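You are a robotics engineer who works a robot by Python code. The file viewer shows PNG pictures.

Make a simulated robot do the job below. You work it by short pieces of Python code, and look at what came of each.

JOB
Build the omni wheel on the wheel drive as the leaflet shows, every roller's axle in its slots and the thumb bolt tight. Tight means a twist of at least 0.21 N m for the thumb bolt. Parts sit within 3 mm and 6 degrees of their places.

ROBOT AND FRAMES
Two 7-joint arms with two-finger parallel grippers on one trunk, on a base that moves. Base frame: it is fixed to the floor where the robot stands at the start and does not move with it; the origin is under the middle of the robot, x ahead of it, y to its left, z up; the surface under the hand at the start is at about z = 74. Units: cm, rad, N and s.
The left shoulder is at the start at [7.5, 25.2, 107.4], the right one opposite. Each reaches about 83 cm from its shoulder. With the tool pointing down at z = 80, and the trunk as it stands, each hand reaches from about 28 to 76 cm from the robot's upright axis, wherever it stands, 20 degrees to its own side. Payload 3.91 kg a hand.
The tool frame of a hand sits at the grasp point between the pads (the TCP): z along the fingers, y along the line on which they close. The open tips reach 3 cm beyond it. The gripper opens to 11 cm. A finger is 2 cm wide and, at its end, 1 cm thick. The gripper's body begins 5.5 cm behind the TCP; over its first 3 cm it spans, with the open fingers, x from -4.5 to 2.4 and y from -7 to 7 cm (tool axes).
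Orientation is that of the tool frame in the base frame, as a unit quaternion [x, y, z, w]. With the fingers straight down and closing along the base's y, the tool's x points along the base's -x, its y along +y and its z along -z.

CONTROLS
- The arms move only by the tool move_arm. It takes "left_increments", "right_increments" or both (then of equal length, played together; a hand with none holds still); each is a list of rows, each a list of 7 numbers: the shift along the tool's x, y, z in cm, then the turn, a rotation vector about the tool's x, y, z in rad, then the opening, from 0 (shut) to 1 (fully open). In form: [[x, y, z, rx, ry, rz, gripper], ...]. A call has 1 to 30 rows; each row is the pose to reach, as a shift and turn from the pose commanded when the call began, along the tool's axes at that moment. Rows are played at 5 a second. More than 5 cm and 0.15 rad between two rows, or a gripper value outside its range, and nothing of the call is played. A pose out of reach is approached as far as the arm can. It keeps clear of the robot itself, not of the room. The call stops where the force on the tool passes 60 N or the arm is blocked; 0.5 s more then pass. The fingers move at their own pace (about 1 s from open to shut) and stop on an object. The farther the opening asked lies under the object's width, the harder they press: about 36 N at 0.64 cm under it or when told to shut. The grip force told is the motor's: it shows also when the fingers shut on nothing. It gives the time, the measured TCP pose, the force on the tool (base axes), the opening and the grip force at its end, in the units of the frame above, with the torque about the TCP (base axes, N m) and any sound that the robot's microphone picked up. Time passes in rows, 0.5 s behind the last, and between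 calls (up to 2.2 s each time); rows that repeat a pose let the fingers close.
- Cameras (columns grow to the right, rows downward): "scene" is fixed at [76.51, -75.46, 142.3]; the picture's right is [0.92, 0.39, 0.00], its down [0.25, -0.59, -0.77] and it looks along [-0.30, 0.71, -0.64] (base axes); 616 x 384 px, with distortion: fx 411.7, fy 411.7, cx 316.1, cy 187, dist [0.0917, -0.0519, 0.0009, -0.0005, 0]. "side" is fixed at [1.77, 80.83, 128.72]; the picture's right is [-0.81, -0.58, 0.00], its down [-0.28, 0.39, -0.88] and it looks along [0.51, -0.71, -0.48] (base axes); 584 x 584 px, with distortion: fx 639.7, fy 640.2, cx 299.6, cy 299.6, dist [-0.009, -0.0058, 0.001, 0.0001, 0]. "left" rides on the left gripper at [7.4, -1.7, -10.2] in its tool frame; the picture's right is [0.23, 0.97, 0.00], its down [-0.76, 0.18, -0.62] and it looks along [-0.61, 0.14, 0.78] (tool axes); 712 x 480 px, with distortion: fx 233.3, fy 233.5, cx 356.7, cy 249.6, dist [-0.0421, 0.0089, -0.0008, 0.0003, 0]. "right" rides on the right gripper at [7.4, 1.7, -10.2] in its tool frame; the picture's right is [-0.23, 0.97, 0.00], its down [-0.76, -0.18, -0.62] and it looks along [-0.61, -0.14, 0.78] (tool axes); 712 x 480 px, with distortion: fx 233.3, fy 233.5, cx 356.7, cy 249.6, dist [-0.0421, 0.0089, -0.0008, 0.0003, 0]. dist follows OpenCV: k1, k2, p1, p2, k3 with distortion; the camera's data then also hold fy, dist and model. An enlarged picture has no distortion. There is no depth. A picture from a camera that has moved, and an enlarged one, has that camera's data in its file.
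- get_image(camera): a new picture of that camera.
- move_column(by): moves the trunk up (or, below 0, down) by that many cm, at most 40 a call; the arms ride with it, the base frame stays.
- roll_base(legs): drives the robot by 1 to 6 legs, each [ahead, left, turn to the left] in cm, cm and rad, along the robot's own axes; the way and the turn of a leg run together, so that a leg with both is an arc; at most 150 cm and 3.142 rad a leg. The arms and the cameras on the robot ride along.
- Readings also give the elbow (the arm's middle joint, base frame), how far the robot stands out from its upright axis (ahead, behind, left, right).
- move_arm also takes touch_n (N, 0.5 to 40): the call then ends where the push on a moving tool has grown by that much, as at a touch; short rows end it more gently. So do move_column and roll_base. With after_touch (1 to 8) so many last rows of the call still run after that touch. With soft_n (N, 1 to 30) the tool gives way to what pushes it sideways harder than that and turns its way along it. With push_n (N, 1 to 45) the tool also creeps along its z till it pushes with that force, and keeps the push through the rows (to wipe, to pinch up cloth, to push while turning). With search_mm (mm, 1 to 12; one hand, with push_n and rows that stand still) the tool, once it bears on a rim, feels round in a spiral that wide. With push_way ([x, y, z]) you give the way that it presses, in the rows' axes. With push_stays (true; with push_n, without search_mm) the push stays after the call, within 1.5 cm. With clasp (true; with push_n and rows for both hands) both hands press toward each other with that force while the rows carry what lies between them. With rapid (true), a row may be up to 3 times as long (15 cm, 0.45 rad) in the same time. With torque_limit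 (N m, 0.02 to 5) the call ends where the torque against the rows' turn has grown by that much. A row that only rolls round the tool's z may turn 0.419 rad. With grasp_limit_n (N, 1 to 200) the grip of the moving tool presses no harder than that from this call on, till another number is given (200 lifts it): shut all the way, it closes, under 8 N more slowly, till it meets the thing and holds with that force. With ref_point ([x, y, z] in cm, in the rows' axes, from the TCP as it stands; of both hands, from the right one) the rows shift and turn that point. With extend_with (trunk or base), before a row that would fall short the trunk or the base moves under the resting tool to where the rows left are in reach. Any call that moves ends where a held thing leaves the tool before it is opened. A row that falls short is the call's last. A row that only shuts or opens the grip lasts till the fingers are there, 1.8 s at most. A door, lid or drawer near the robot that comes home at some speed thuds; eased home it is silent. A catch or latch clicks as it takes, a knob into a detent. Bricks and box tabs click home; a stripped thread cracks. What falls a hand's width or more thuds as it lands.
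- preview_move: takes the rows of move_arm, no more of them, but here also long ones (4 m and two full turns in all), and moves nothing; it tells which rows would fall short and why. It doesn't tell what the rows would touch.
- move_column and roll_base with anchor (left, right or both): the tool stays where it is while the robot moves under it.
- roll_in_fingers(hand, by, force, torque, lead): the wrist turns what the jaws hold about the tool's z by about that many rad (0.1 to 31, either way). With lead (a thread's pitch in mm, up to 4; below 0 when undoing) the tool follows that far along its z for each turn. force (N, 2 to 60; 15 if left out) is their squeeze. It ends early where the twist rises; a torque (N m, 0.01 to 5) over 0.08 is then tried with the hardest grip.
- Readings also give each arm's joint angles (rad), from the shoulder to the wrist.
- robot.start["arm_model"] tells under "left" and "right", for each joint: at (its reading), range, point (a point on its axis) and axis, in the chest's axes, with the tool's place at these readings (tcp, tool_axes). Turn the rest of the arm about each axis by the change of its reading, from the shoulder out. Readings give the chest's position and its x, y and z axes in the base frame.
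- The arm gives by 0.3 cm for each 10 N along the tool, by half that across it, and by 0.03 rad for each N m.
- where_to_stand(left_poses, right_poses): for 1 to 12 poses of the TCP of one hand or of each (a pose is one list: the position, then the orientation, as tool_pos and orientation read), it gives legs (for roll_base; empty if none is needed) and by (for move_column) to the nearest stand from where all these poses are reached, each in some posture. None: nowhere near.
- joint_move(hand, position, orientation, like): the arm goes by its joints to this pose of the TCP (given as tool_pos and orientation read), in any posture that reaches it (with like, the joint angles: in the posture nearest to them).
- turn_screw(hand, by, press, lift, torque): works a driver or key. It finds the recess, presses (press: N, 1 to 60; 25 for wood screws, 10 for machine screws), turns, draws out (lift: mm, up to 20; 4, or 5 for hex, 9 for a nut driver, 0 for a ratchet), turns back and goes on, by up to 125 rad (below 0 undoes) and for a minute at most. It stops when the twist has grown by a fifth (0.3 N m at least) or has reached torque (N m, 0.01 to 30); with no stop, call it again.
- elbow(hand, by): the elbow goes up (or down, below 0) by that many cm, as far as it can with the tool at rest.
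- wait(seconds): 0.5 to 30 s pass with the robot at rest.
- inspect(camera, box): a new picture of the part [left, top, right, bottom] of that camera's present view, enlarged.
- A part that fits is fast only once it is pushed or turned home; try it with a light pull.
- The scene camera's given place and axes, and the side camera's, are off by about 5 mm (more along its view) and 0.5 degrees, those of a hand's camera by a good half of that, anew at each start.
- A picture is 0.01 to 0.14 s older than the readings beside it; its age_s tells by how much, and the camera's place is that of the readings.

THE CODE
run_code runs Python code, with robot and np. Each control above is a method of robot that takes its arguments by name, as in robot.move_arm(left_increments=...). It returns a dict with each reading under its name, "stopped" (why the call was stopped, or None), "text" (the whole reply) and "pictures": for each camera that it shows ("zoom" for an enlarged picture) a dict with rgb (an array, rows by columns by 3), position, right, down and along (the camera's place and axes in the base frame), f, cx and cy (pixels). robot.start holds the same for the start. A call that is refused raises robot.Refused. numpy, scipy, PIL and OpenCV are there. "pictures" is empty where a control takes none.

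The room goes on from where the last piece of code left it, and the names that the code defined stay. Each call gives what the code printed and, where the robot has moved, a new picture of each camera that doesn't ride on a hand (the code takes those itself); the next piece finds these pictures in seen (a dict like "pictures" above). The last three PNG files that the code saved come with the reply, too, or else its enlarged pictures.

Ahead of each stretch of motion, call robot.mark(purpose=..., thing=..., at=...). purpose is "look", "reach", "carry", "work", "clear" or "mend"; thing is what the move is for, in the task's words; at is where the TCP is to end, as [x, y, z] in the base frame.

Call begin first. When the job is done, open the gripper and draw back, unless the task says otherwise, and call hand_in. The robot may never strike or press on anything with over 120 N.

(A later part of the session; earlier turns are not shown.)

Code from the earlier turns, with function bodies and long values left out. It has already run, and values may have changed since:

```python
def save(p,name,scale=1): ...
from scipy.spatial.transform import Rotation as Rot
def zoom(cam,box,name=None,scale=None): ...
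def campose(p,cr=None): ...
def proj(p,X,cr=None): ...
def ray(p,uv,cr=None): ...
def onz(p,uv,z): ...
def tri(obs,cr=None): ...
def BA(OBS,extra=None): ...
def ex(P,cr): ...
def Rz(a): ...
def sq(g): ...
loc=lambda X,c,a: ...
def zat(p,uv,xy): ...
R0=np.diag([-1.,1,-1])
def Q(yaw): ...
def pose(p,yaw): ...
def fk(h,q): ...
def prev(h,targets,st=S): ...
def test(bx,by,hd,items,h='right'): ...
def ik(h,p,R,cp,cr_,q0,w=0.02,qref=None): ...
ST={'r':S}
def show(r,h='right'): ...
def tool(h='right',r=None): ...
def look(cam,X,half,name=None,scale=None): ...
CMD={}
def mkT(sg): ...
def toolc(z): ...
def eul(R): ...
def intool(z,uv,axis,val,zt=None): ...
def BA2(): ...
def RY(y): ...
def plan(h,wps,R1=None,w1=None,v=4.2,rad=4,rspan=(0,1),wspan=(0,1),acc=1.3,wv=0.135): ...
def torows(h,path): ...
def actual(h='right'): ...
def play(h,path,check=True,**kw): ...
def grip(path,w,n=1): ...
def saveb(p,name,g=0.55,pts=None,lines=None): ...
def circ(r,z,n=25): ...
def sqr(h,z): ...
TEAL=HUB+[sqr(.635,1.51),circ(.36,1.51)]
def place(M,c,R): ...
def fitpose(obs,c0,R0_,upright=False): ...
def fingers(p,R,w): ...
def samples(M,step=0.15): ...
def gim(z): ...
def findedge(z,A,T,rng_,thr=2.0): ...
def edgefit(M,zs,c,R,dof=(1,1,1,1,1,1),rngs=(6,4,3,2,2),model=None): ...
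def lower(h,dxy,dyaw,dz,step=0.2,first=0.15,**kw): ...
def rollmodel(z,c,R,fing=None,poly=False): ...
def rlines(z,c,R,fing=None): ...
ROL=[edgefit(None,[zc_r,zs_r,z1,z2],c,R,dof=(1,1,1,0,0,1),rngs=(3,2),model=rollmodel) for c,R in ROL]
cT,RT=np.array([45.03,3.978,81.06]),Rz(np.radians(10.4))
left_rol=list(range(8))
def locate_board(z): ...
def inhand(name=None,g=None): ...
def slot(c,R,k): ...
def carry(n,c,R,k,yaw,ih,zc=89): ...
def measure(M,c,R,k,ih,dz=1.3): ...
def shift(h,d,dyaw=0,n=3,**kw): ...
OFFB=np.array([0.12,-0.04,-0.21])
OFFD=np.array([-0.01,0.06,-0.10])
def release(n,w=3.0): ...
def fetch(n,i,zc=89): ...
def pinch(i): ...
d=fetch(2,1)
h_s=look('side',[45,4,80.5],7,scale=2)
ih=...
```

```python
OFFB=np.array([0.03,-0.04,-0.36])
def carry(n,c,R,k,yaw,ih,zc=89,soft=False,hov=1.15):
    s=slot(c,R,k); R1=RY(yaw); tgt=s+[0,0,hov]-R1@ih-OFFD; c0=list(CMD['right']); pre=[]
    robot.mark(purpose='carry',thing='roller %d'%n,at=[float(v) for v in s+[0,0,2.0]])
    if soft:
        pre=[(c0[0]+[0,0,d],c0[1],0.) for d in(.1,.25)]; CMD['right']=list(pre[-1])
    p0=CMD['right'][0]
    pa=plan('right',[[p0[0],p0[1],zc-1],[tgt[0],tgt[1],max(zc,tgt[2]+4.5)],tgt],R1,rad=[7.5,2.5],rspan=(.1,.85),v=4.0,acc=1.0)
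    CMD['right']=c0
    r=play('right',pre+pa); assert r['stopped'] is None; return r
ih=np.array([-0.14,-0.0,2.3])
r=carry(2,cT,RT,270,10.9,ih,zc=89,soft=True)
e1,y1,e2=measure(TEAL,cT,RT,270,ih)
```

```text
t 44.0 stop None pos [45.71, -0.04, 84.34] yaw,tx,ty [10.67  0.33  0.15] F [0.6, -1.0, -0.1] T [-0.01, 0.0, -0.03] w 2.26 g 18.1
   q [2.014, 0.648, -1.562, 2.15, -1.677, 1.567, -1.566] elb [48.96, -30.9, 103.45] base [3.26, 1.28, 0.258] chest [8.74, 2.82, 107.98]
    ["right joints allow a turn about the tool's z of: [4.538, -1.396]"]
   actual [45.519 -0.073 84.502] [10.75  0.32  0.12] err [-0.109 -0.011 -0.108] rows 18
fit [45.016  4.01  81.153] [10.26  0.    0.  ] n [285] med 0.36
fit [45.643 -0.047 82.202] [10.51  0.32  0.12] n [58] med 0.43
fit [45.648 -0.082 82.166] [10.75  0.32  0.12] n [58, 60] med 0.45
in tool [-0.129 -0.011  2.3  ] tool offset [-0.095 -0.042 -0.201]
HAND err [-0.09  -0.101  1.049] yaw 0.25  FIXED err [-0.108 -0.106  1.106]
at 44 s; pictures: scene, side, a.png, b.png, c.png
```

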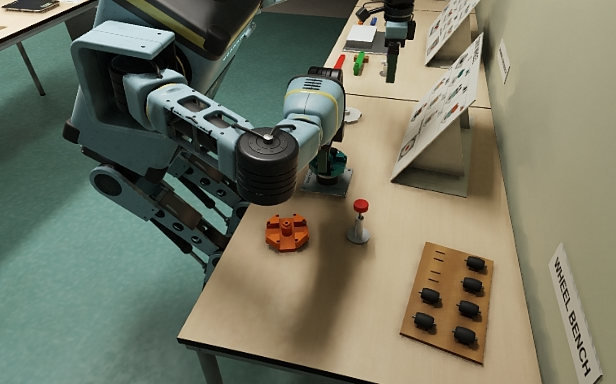

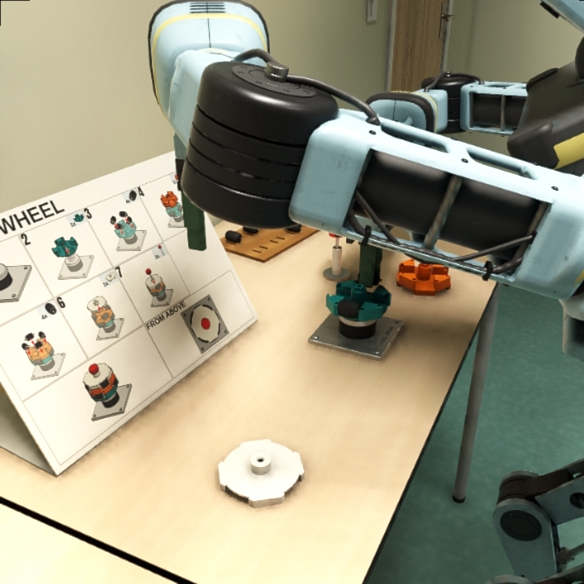

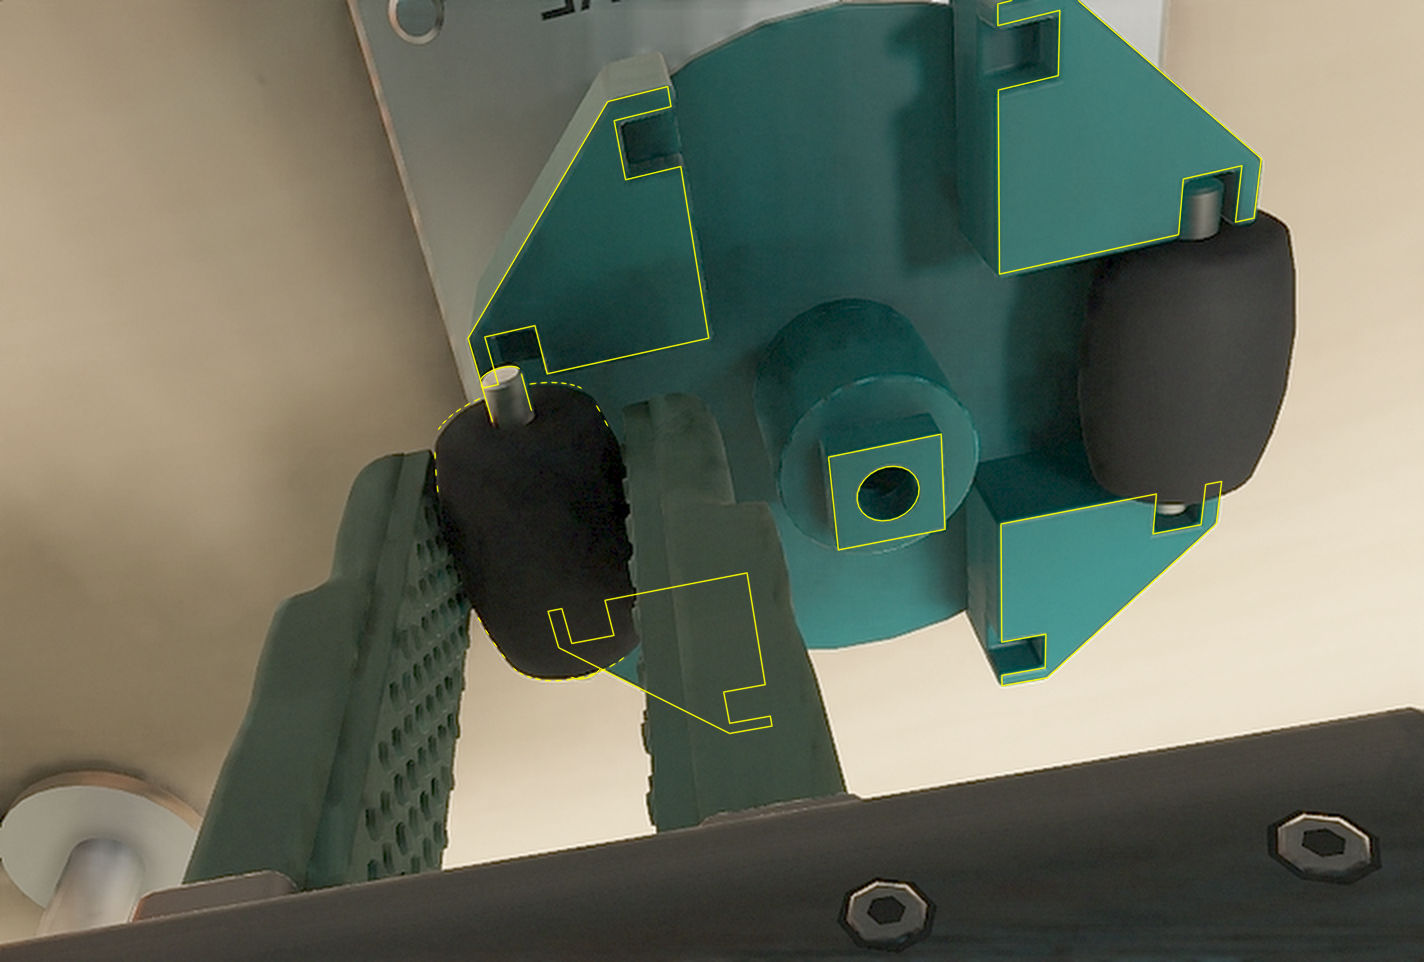

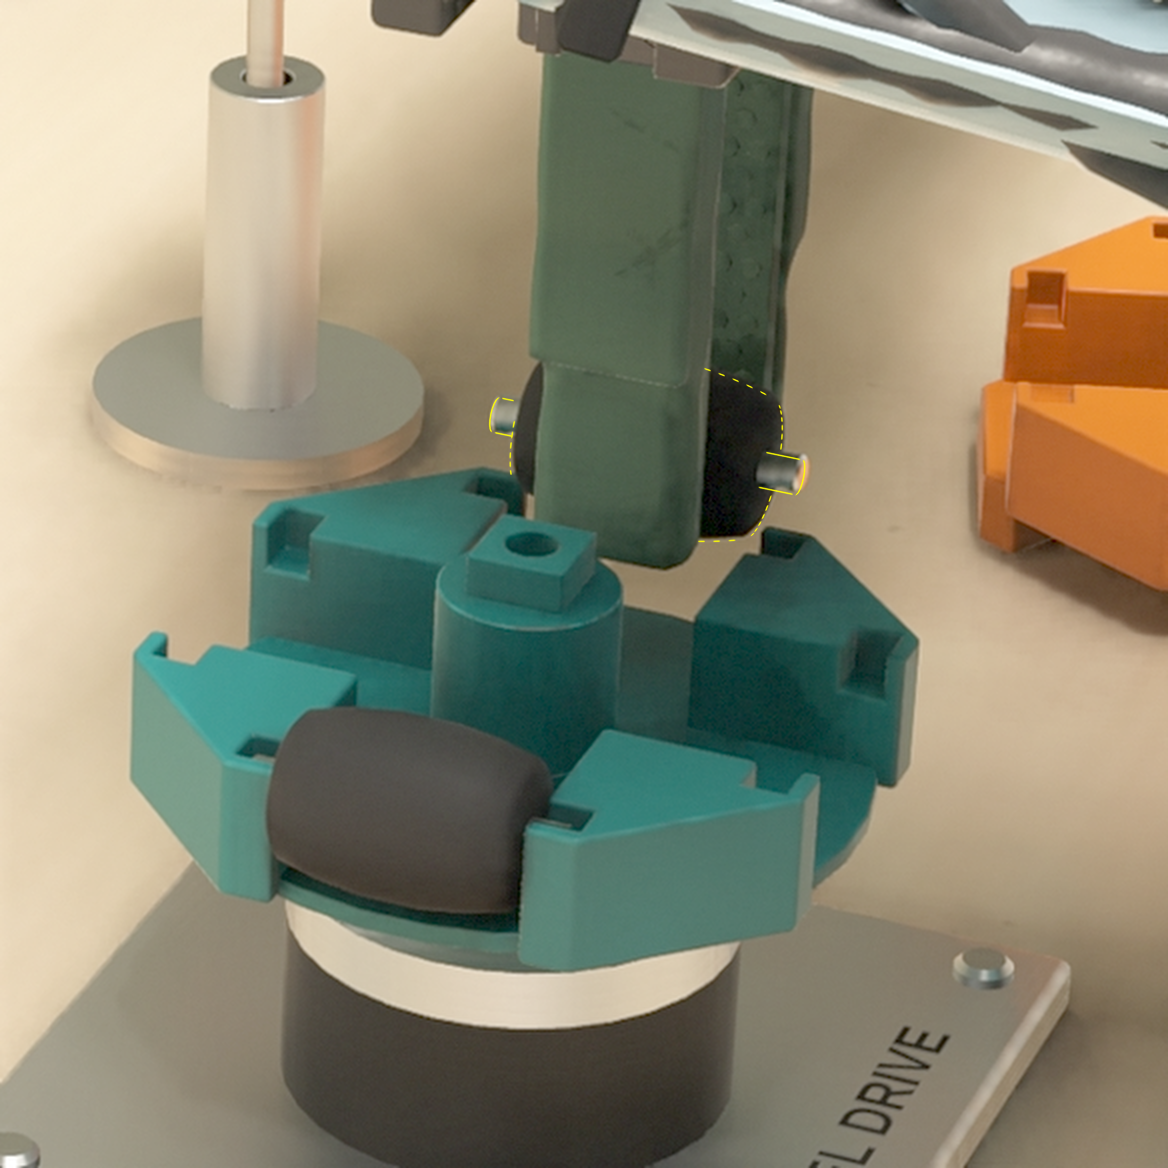

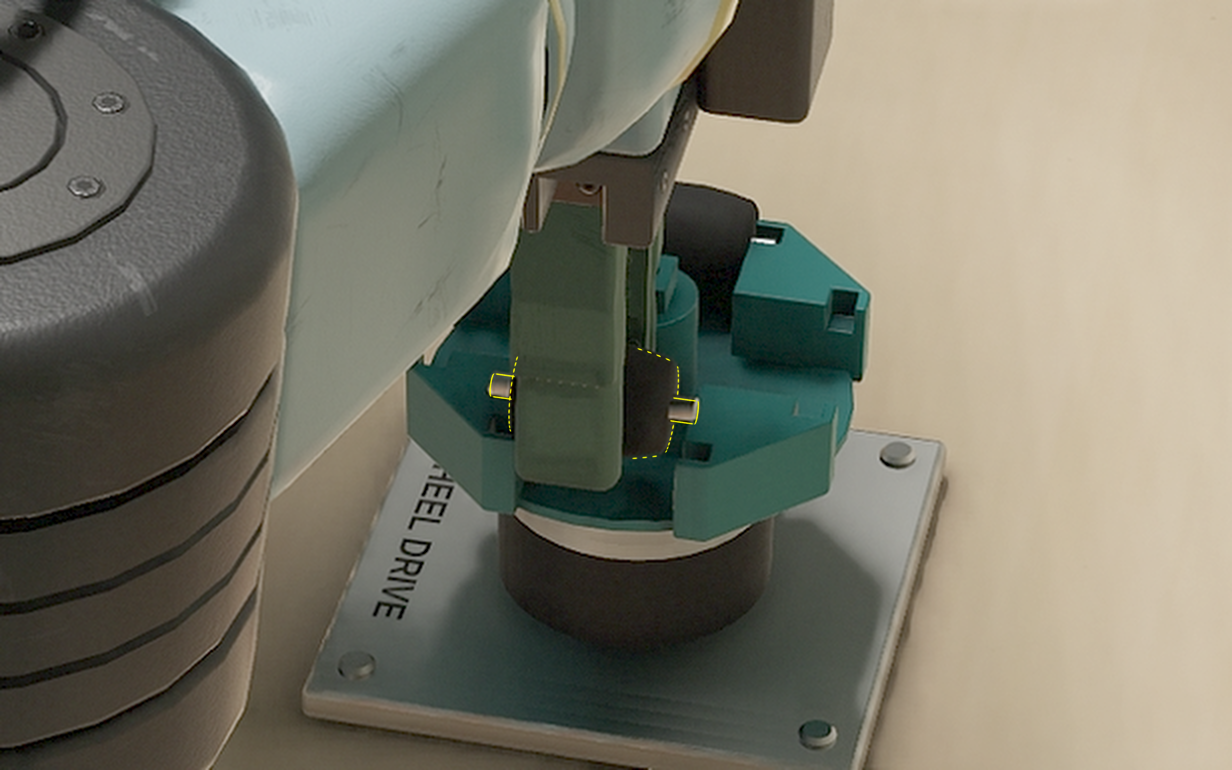

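```python
def seat(M,c,R,k,ih,e1,y1,e2,usefixed=True):
    mix=lambda e1,e2:(e1+e2)/2 if usefixed and np.linalg.norm(e1-e2)<.13 else e1
    e=mix(e1,e2)
    r=shift('right',[-.7*e[0],-.7*e[1],0.38-e[2]],-.6*y1)
    e1,y1,e2=measure(M,c,R,k,ih); e=mix(e1,e2)
    if np.abs(e[:2]).max()>.14 or abs(y1)>1.5: print('NOT LOWERED'); return False
    r=lower('right',-.7*e[:2],0,e[2]+0.32,step=.22,first=.08,touch_n=4)
    e1,y1,e2=measure(M,c,R,k,ih)
    return r['stopped'] is None and e1[2]<-.2
print(seat(TEAL,cT,RT,270,np.array([-0.11,0,2.27]),e1,y1,e2))
```

```text
t 44.8 stop None pos [45.86, 0.12, 83.94] yaw,tx,ty [10.67  0.23  0.02] F [-0.2, 0.1, -0.9] T [0.0, 0.03, -0.01] w 2.26 g 18.0
   q [2.004, 0.644, -1.567, 2.14, -1.691, 1.56, -1.571] elb [48.46, -30.62, 103.39] base [3.26, 1.28, 0.258] chest [8.74, 2.82, 107.98]
    ["right joints allow a turn about the tool's z of: [4.538, -1.396]"]
   actual [45.818 -0.039 83.999] [10.83  0.34  0.07] err [ 0.121 -0.049  0.086] rows 3
fit [45.134  3.903 81.225] [10.56  0.    0.  ] n [282] med 0.35
fit [45.92  -0.01  81.729] [10.51  0.34  0.07] n [59] med 0.45
fit [45.823  0.066 81.59 ] [10.83  0.34  0.07] n [51, 61] med 0.41
in tool [-0.106 -0.005  2.27 ] tool offset [ 0.017  0.026 -0.078]
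HAND err [0.049 0.039 0.504] yaw -0.06  FIXED err [0.068 0.041 0.53 ]
t 46.3 stop None pos [45.63, 0.02, 82.96] yaw,tx,ty [10.67  0.23  0.02] F [-0.3, 0.2, 0.5] T [-0.03, 0.01, -0.03] w 2.26 g 17.9
   q [1.988, 0.644, -1.58, 2.14, -1.712, 1.55, -1.571] elb [48.6, -30.42, 103.21] base [3.26, 1.28, 0.258] chest [8.74, 2.82, 107.98]
    ["right joints allow a turn about the tool's z of: [4.712, -1.396]"]
   actual [45.755 -0.017 83.089] [10.93  0.27  0.15] err [0.098 0.001 0.013] rows 5
fit [45.137  3.953 81.178] [10.64  0.    0.  ] n [278] med 0.32
fit [45.913  0.007 80.819] [12.8   0.26  0.16] n [51] med 0.85
fit [45.761  0.022 80.731] [10.93  0.27  0.15] n [38, 52] med 0.29
in tool [-0.164 -0.018  2.27 ] tool offset [-0.008  0.026 -0.105]
HAND err [ 0.034  0.004 -0.359] yaw 2.16  FIXED err [ 0.006 -0.002 -0.329]
True
at 46 s; pictures: scene, side, a.png, b.png, c.png
```

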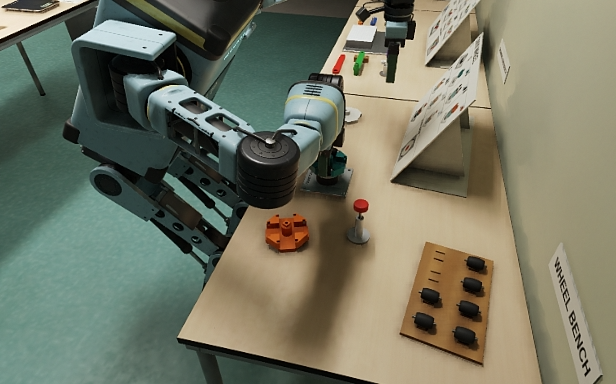

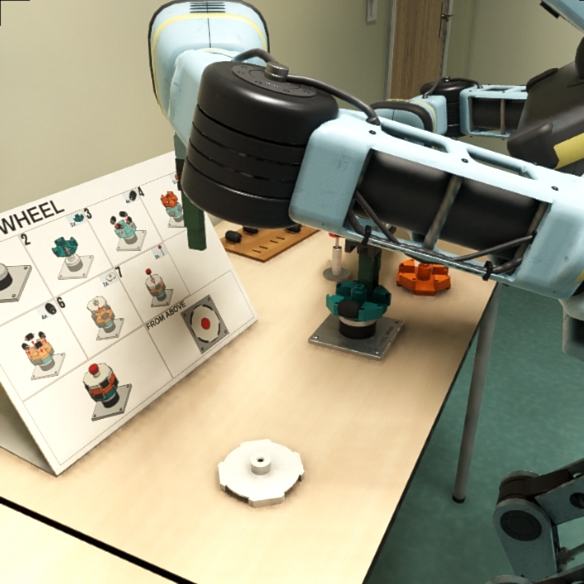

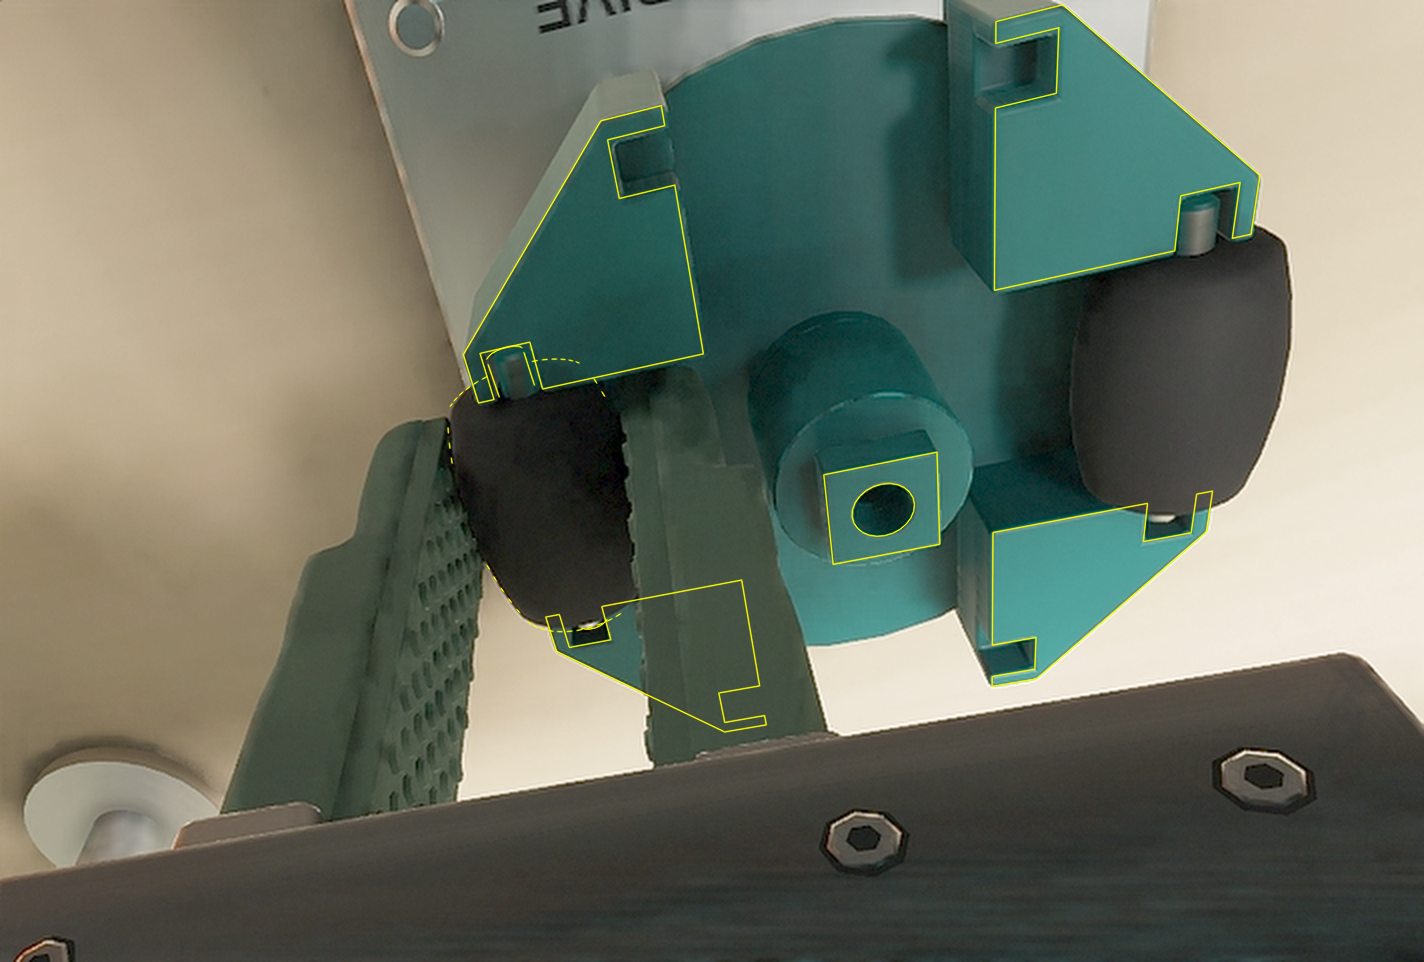

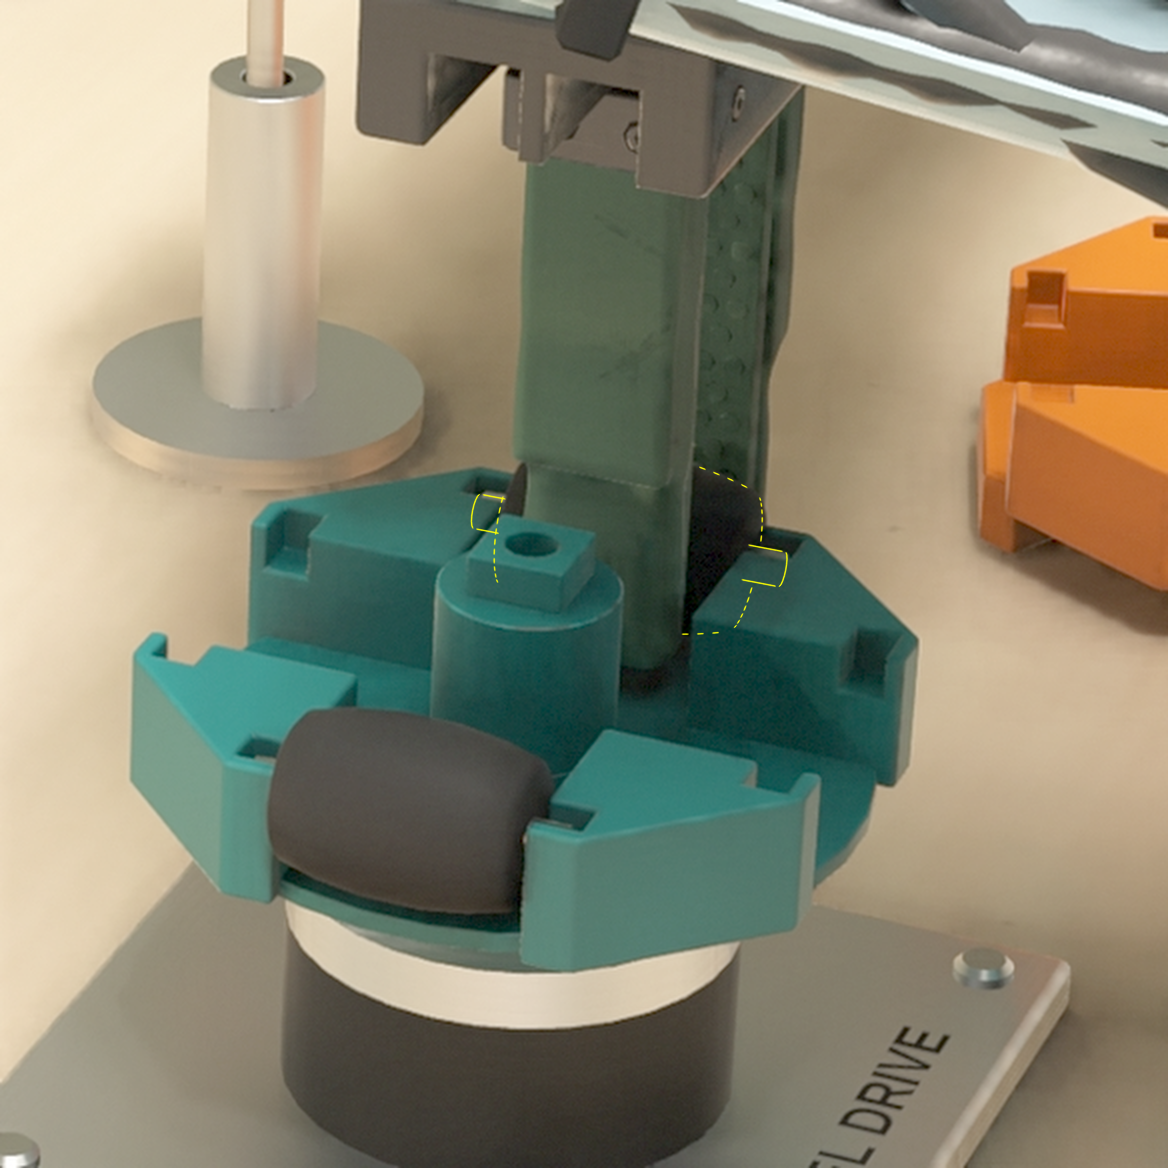

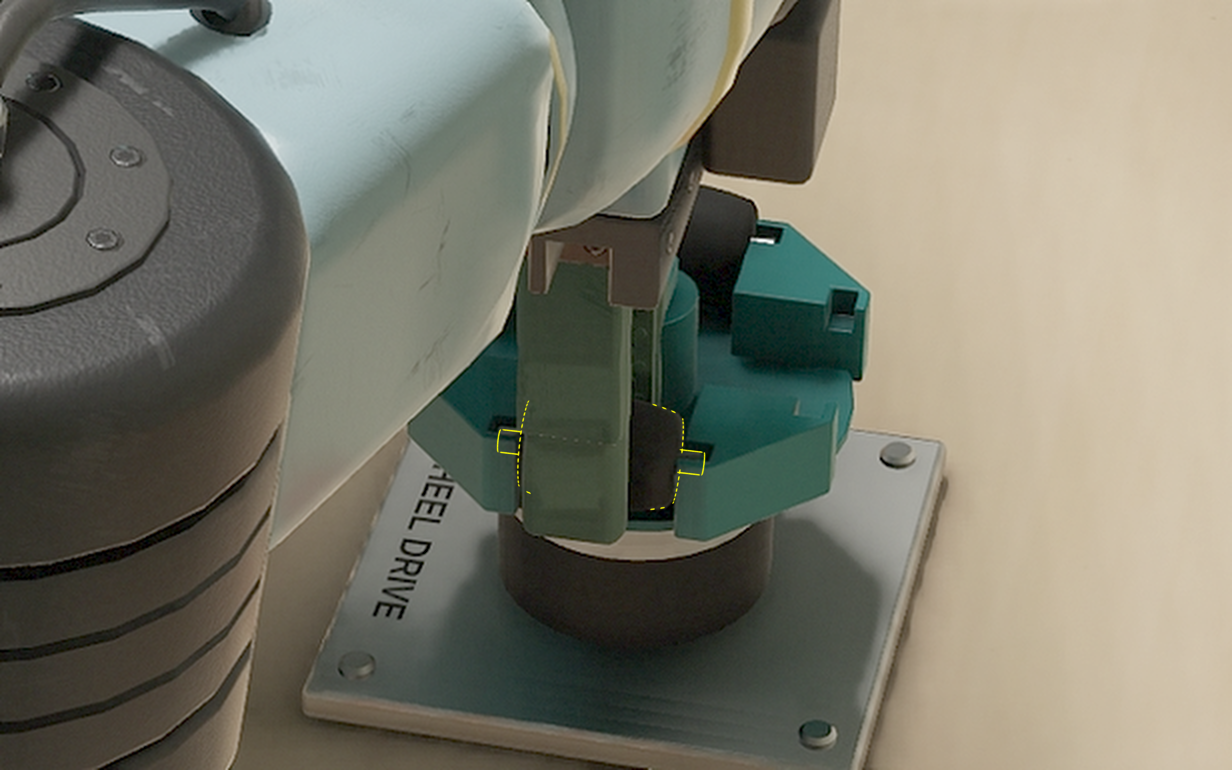

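```python
OFFD=np.array([-0.01,0.035,-0.10])
def inhand(name=None,zz=2.15):
    p,R=CMD['right'][:2]; z=look('right',p+R@[0,0,zz],4.5); p,R=toolc(z); w=ST['r']['right_gripper_width']
    mod=lambda z,c,R:rollmodel(z,c,R,w)
    c,Rr=edgefit(None,[z],p+R@[0,0,zz],R@R0,dof=(1,1,0,0,0,1),rngs=(12,8,5,3),model=mod)
    print('in tool',R.T@(c-p))
    if name: saveb(z,name,lines=rlines(z,c,Rr,w))
    return R.T@(c-p),z
def pinch(i,d):
    assert np.abs(d[:2]).max()<.3 and 2.2<d[2]<2.65
    c=CMD['right']; r=play('right',[(c[0],c[1],0.)],check=False,grasp_limit_n=18); left_rol.remove(i)
    assert 2.1<r['right_gripper_width']<2.5
    return inhand('b.png',d[2]+.02)[0]
release(2); d=fetch(3,2,zc=90); ih=pinch(2,d)
```

```text
t 46.9 stop None pos [45.63, 0.02, 82.96] yaw,tx,ty [10.67  0.23  0.02] F [0.0, -0.9, -0.2] T [-0.02, 0.01, 0.02] w 2.96 g 0.1
   q [1.988, 0.644, -1.58, 2.14, -1.714, 1.55, -1.571] elb [48.6, -30.42, 103.21] base [3.26, 1.28, 0.258] chest [8.74, 2.82, 107.98]
    ["right joints allow a turn about the tool's z of: [4.712, -1.396]"]
   actual [45.755 -0.016 83.089] [10.93  0.27  0.15] err [0.098 0.002 0.013] rows 1
t 50.8 stop None pos [77.29, -22.89, 78.33] yaw,tx,ty [ 0.92  0.   -0.11] F [0.9, -0.5, -0.2] T [0.0, 0.01, 0.0] w 4.05 g 0.0
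   q [1.932, 0.672, -1.503, 0.803, -1.642, 1.429, -2.766] elb [48.08, -31.91, 101.95] base [3.26, 1.28, 0.258] chest [8.73, 2.82, 108.05]
    ["right joints allow a turn about the tool's z of: [5.76, -0.175]"]
   actual [ 77.268 -22.883  78.421] [1.04 0.02 0.07] err [ 0.132 -0.086  0.032] rows 18
fit [ 76.981 -11.195  76.122] [0. 0. 0.] n [265] med 0.83
tool minus roller [ 0.144 -0.072  2.289]
t 52.0 stop None pos [77.28, -22.87, 78.33] yaw,tx,ty [ 0.92  0.   -0.11] F [-0.3, -0.8, -0.7] T [0.05, -0.01, 0.01] w 2.29 g 15.7
   q [1.932, 0.672, -1.503, 0.805, -1.644, 1.429, -2.765] elb [48.08, -31.91, 101.95] base [3.26, 1.28, 0.258] chest [8.73, 2.81, 108.05]
    ["right joints allow a turn about the tool's z of: [5.76, -0.175]"]
   actual [ 77.252 -22.87   78.413] [1.05 0.02 0.05] err [ 0.117 -0.073  0.024] rows 1
fit [ 77.063 -22.873  76.105] [0.68 0.02 0.04] n [55] med 0.79
in tool [ 0.187 -0.     2.309]
at 52 s; pictures: scene, side, a.png, b.png
```

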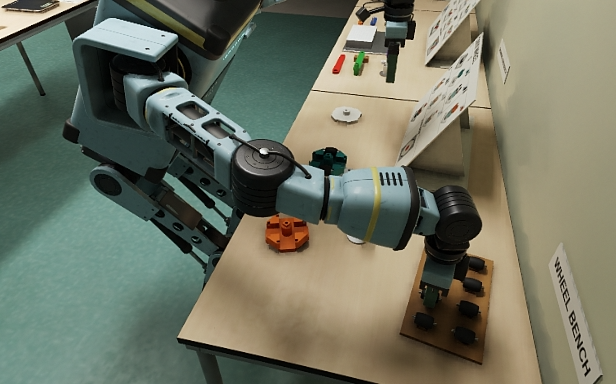

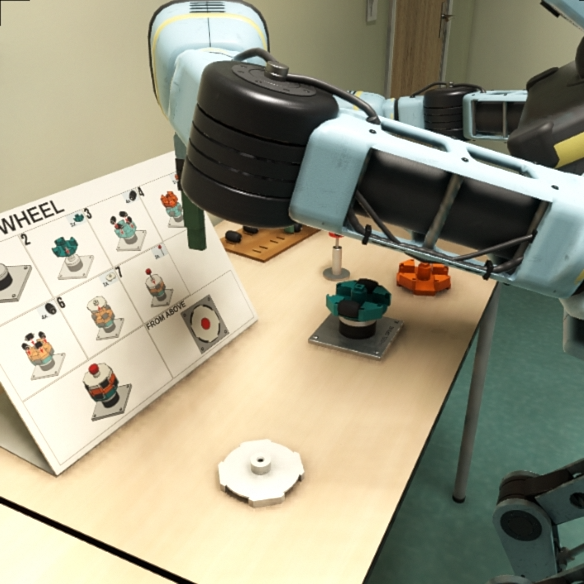

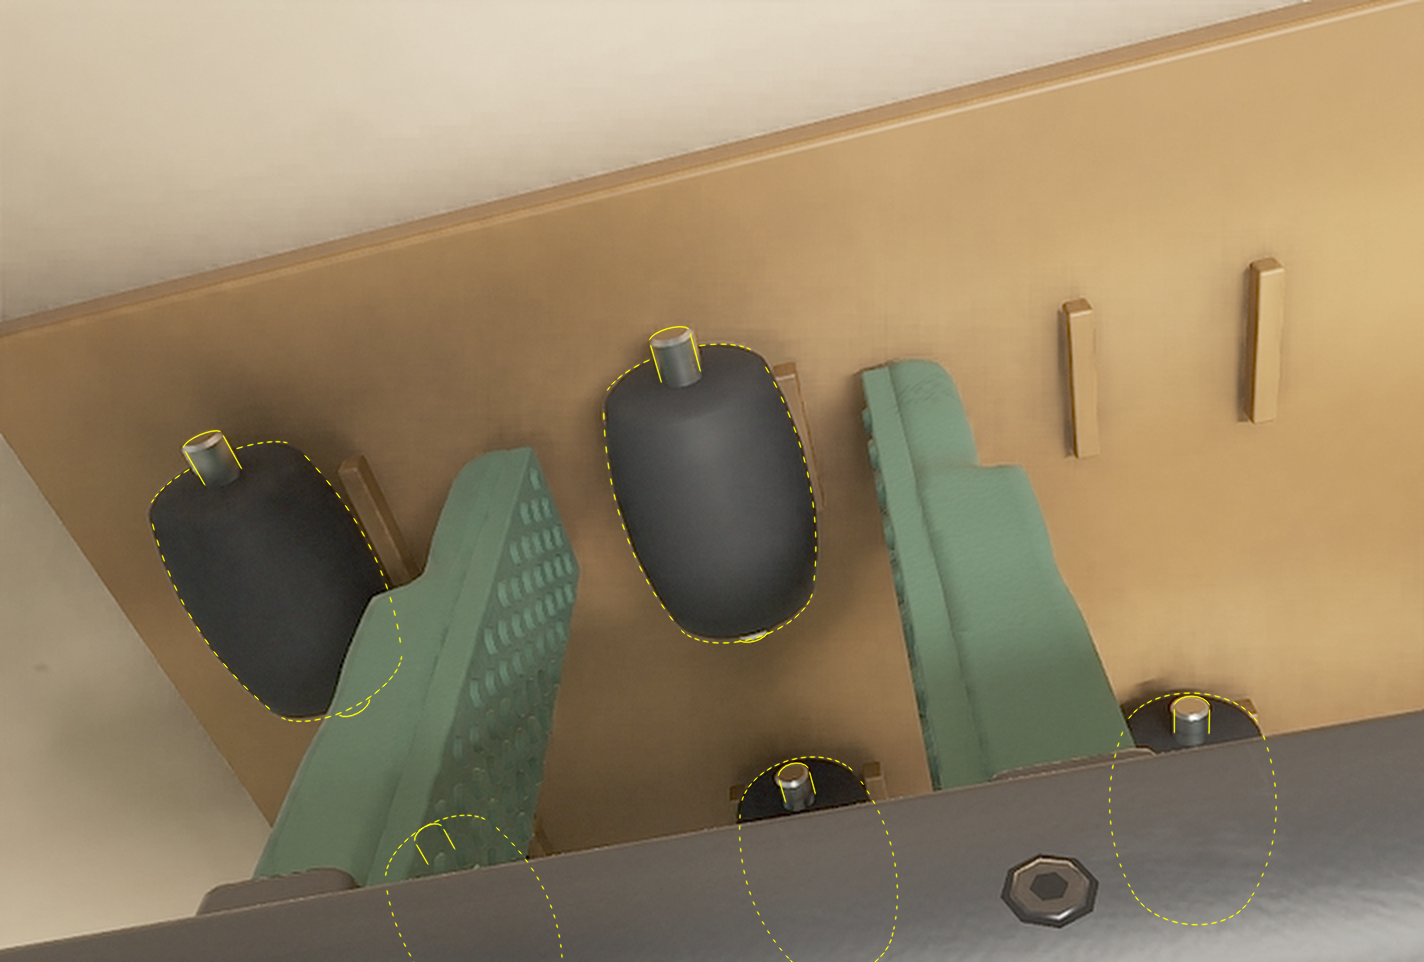

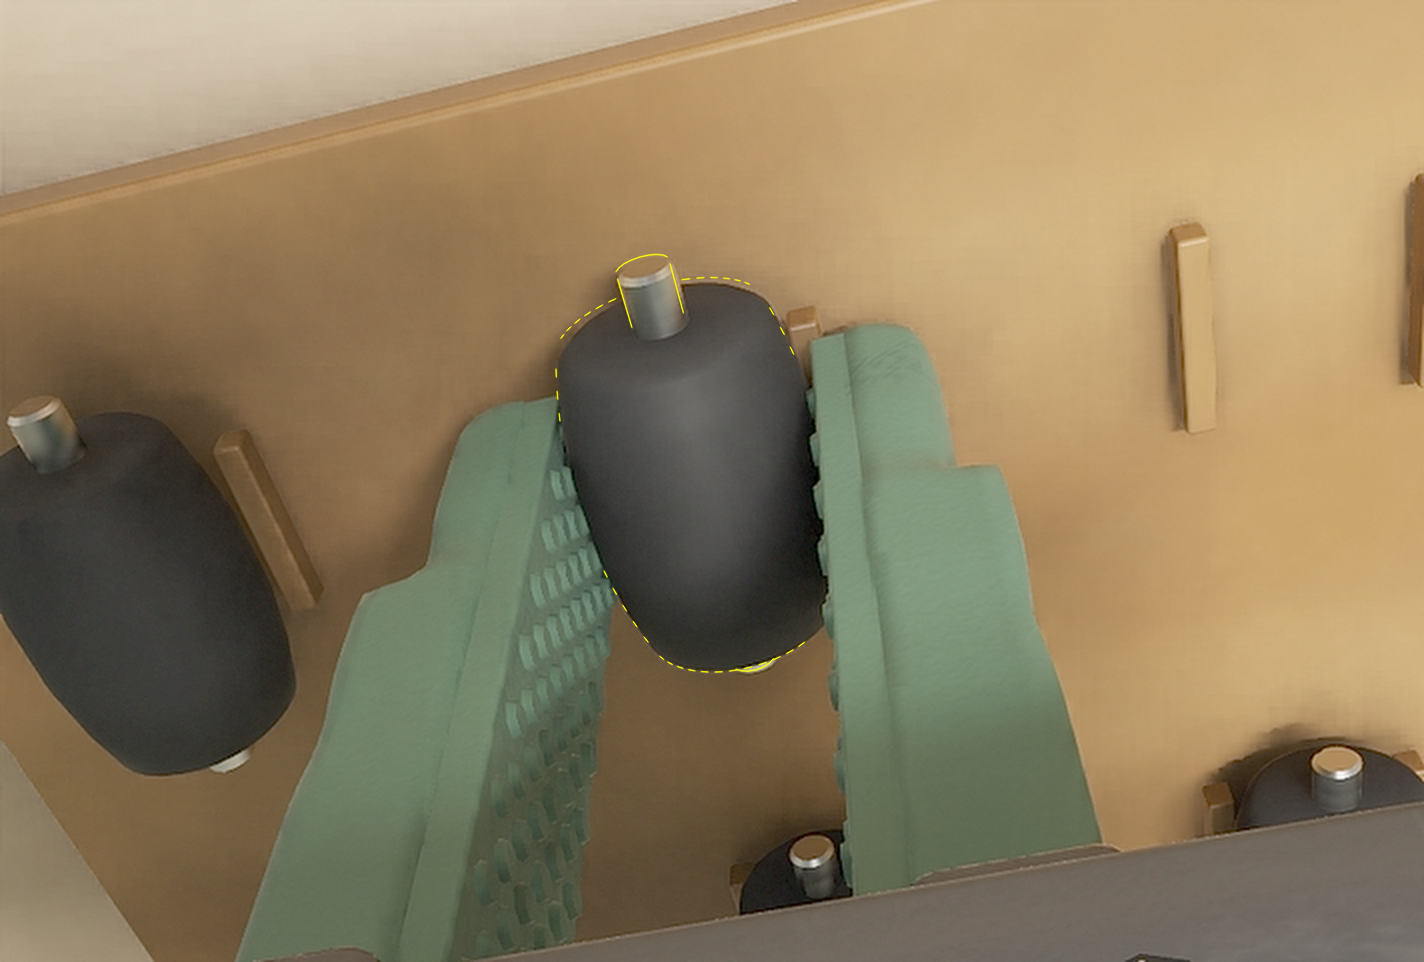

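```python
OFFB=np.array([0.07,-0.06,-0.33])
def measure(M,c,R,k,ih,pics=True):
    s=slot(c,R,k); w=ST['r']['right_gripper_width']; mod=lambda z,c,R:rollmodel(z,c,R,w)
    zr=look('right',(s+c)/2+[0,0,.5],6); zs=look('side',(s+c)/2,7,scale=1.5); zc=look('scene',(s+c)/2,7,scale=1.5)
    p,Rt=toolc(zr)
    ch_,Rh_=edgefit(M,[zr],c+(p-CMD['right'][0]-OFFD),R,dof=(1,1,1,0,0,1),rngs=(10,7,5,3,2))
    G=R@Rh_.T; zr['position']=G@(np.array(zr['position'])-ch_)+c; zr['_R']=G@zr['_R']; p,Rt=toolc(zr)
    cr_,Rr_=edgefit(None,[zr],p+Rt@ih,Rt@R0,dof=(1,1,0,0,0,1),rngs=(6,4,3),model=mod)
    e1=cr_-s; y1=(Rot.from_matrix(R.T@Rt@R0).as_euler('zxy',degrees=True)[0]-.3+45)%90-45
    cf,Rf=edgefit(None,[zr,zs,zc],cr_,Rr_,dof=(1,1,1,0,0,0),rngs=(4,3,2),model=mod)
    print('in tool',Rt.T@(cr_-p),Rt.T@(cf-p),'tool offset',p-CMD['right'][0])
    print('HAND err',e1,'yaw',round(y1,2),' JOINT err',cf-s)
    if pics:
        zr['s']=1.5; saveb(zr,'a.png',lines=place(M,c,R)+rlines(zr,cf,Rf,w)); saveb(zs,'b.png',lines=rlines(zs,cf,Rf,w)); saveb(zc,'c.png',lines=rlines(zc,cf,Rf,w))
    return e1,y1,cf-s
ih=np.array([0.10,-0.02,2.43])
r=carry(3,cT,RT,0,-79.3,ih,zc=90)
e1,y1,e2=measure(TEAL,cT,RT,0,ih)
```

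```text
t 56.1 stop None pos [49.08, 4.75, 84.63] yaw,tx,ty [-79.61   0.01  -0.16] F [-0.4, 0.5, 0.4] T [0.0, 0.01, 0.01] w 2.26 g 16.0
   q [2.011, 0.504, -1.532, 1.932, -1.674, 1.588, -0.066] elb [49.93, -25.98, 103.49] base [3.26, 1.28, 0.258] chest [8.77, 2.78, 107.94]
    ["right joints allow a turn about the tool's z of: [3.142, -2.793]"]
   actual [49.192  4.536 84.694] [-79.62   0.19  -0.17] err [ 0.159 -0.039 -0.046] rows 18
fit [45.25   3.955 81.152] [10.85  0.    0.  ] n [308] med 0.38
fit [48.955  4.639 82.172] [-81.05   0.19  -0.17] n [57] med 0.3
fit [48.965  4.701 82.255] [-81.05   0.19  -0.17] n [48, 56, 46] med 0.31
in tool [ 0.107 -0.01   2.43 ] [0.166 0.011 2.347] tool offset [-0.056 -0.047 -0.138]
HAND err [-0.029 -0.064  1.112] yaw -0.77  JOINT err [-0.019 -0.003  1.195]
at 56 s; pictures: scene, side, a.png, b.png, c.png
```

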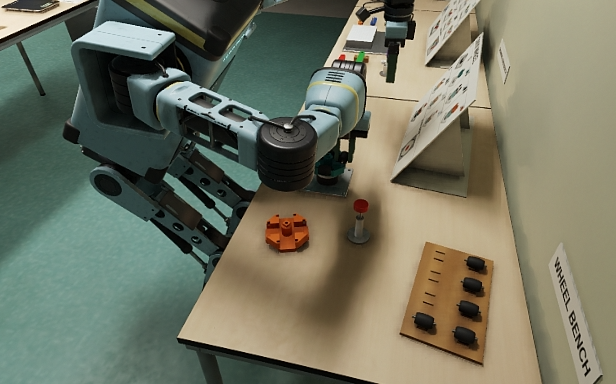

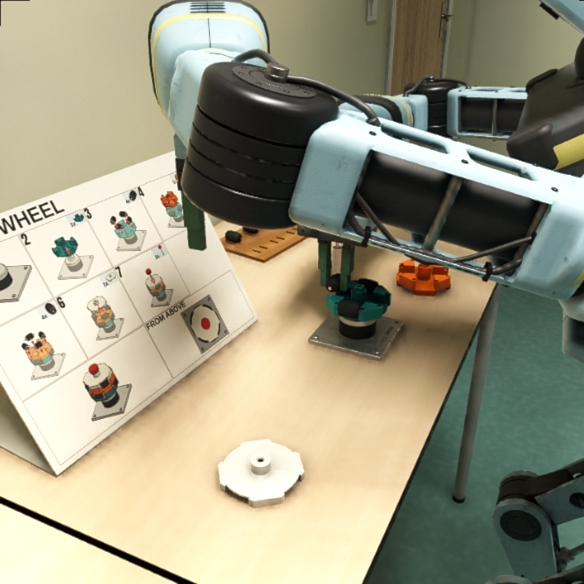

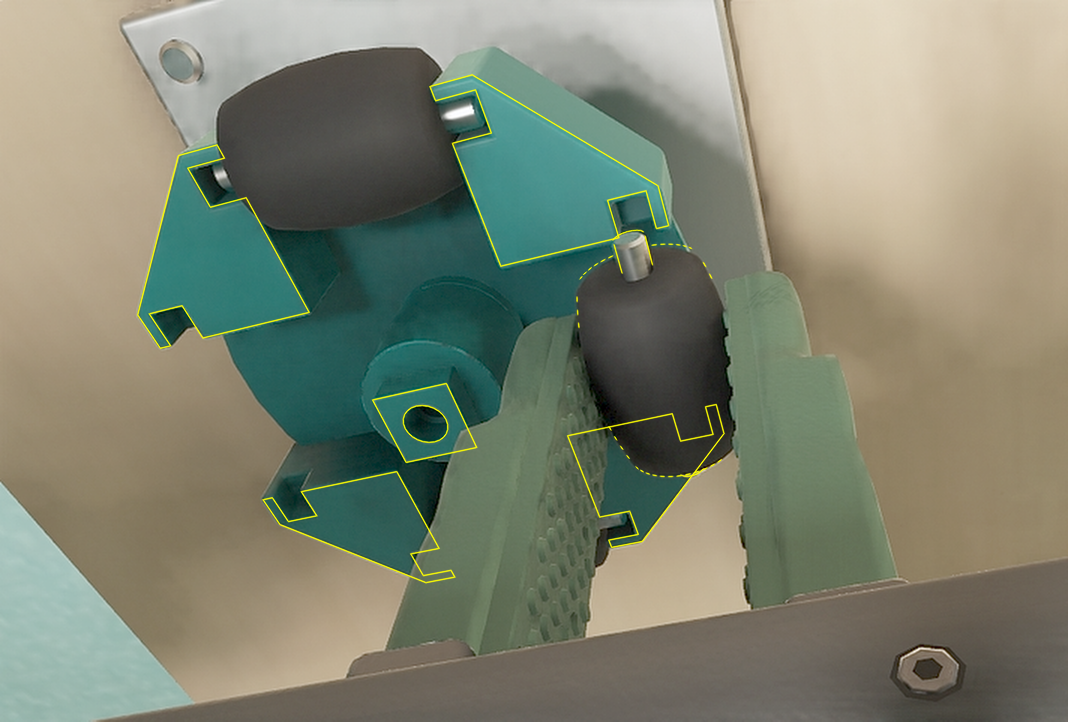

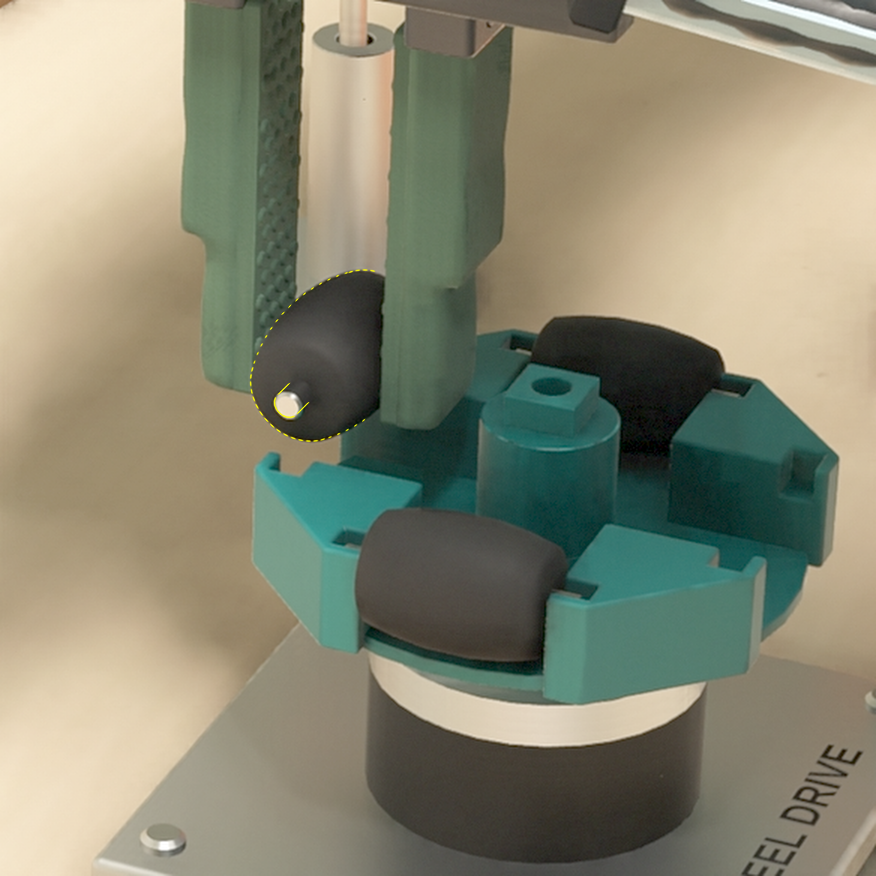

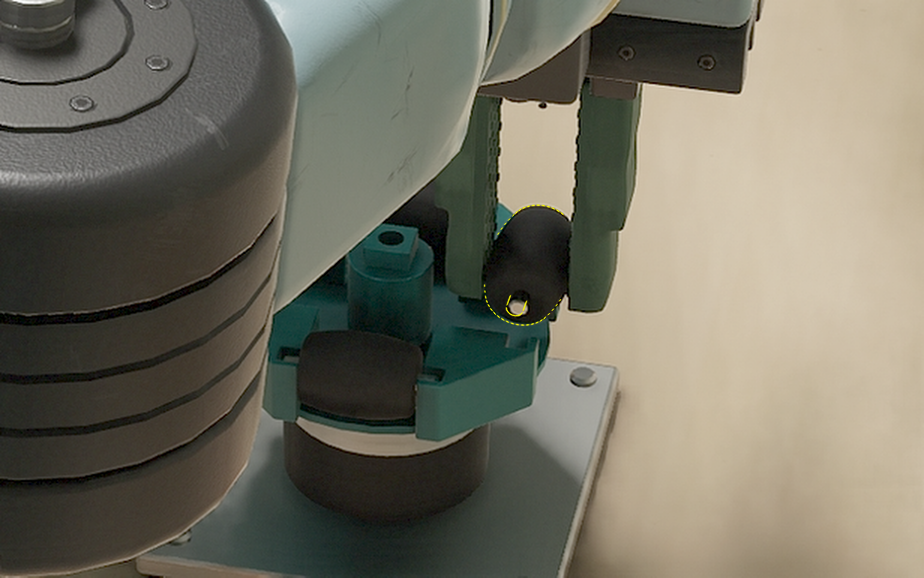

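```python
def seat(M,c,R,k,ih,e1,y1,e2):
    mix=lambda e1,e2:(.25*e1+.75*e2) if np.linalg.norm(e1-e2)<.16 else e1
    e=mix(e1,e2)
    r=shift('right',[-.5*e[0],-.5*e[1],0.38-e[2]],-.8*y1)
    e1,y1,e2=measure(M,c,R,k,ih); e=mix(e1,e2)
    if np.abs(e[:2]).max()>.14 or abs(y1)>1.5: print('NOT LOWERED'); return False
    r=lower('right',-.7*e[:2],0,e[2]+0.32,step=.22,first=.08,touch_n=4)
    e1,y1,e2=measure(M,c,R,k,ih)
    return r['stopped'] is None and e1[2]<-.2
print(seat(TEAL,cT,RT,0,np.array([0.16,0,2.35]),e1,-1.0,e2))
```

```text
t 56.9 stop None pos [49.14, 4.59, 83.86] yaw,tx,ty [-78.55   0.09  -0.07] F [0.9, 0.6, -0.2] T [0.0, -0.01, 0.05] w 2.26 g 16.0
   q [1.997, 0.504, -1.543, 1.929, -1.691, 1.576, -0.086] elb [49.42, -26.26, 103.0] base [3.26, 1.28, 0.258] chest [8.78, 2.78, 107.94]
    ["right joints allow a turn about the tool's z of: [3.142, -2.793]"]
   actual [49.158  4.52  83.847] [-78.55   0.25  -0.09] err [ 0.115 -0.063 -0.098] rows 3
fit [45.192  3.929 81.156] [10.96  0.    0.  ] n [323] med 0.41
fit [48.975  4.691 81.401] [-80.27   0.25  -0.09] n [49] med 0.45
fit [48.98   4.71  81.412] [-80.27   0.25  -0.09] n [46, 47, 35] med 0.4
in tool [ 0.154 -0.002  2.35 ] [0.171 0.007 2.34 ] tool offset [-0.041 -0.053 -0.195]
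HAND err [-0.009 -0.013  0.341] yaw 0.19  JOINT err [-0.004  0.006  0.352]
t 58.0 stop None pos [49.17, 4.68, 83.21] yaw,tx,ty [-78.55   0.09  -0.07] F [-0.2, -0.4, 0.7] T [0.0, -0.01, 0.06] w 2.26 g 16.3
   q [1.988, 0.504, -1.55, 1.927, -1.702, 1.567, -0.087] elb [49.6, -25.86, 102.78] base [3.26, 1.28, 0.258] chest [8.78, 2.78, 107.94]
    ["right joints allow a turn about the tool's z of: [3.142, -2.793]"]
   actual [49.172  4.535 83.178] [-78.56   0.16  -0.11] err [ 0.125 -0.047 -0.098] rows 4
fit [45.181  3.905 81.066] [10.85  0.    0.  ] n [333] med 0.54
fit [48.987  4.726 80.823] [-78.96   0.16  -0.12] n [49] med 0.69
fit [49.007  4.726 80.804] [-78.96   0.16  -0.12] n [44, 33, 44] med 0.46
in tool [ 0.148 -0.015  2.35 ] [0.145 0.004 2.369] tool offset [-0.021 -0.005 -0.104]
HAND err [ 0.003  0.022 -0.237] yaw 0.29  JOINT err [ 0.023  0.022 -0.256]
True
at 58 s; pictures: scene, side, a.png, b.png, c.png
```

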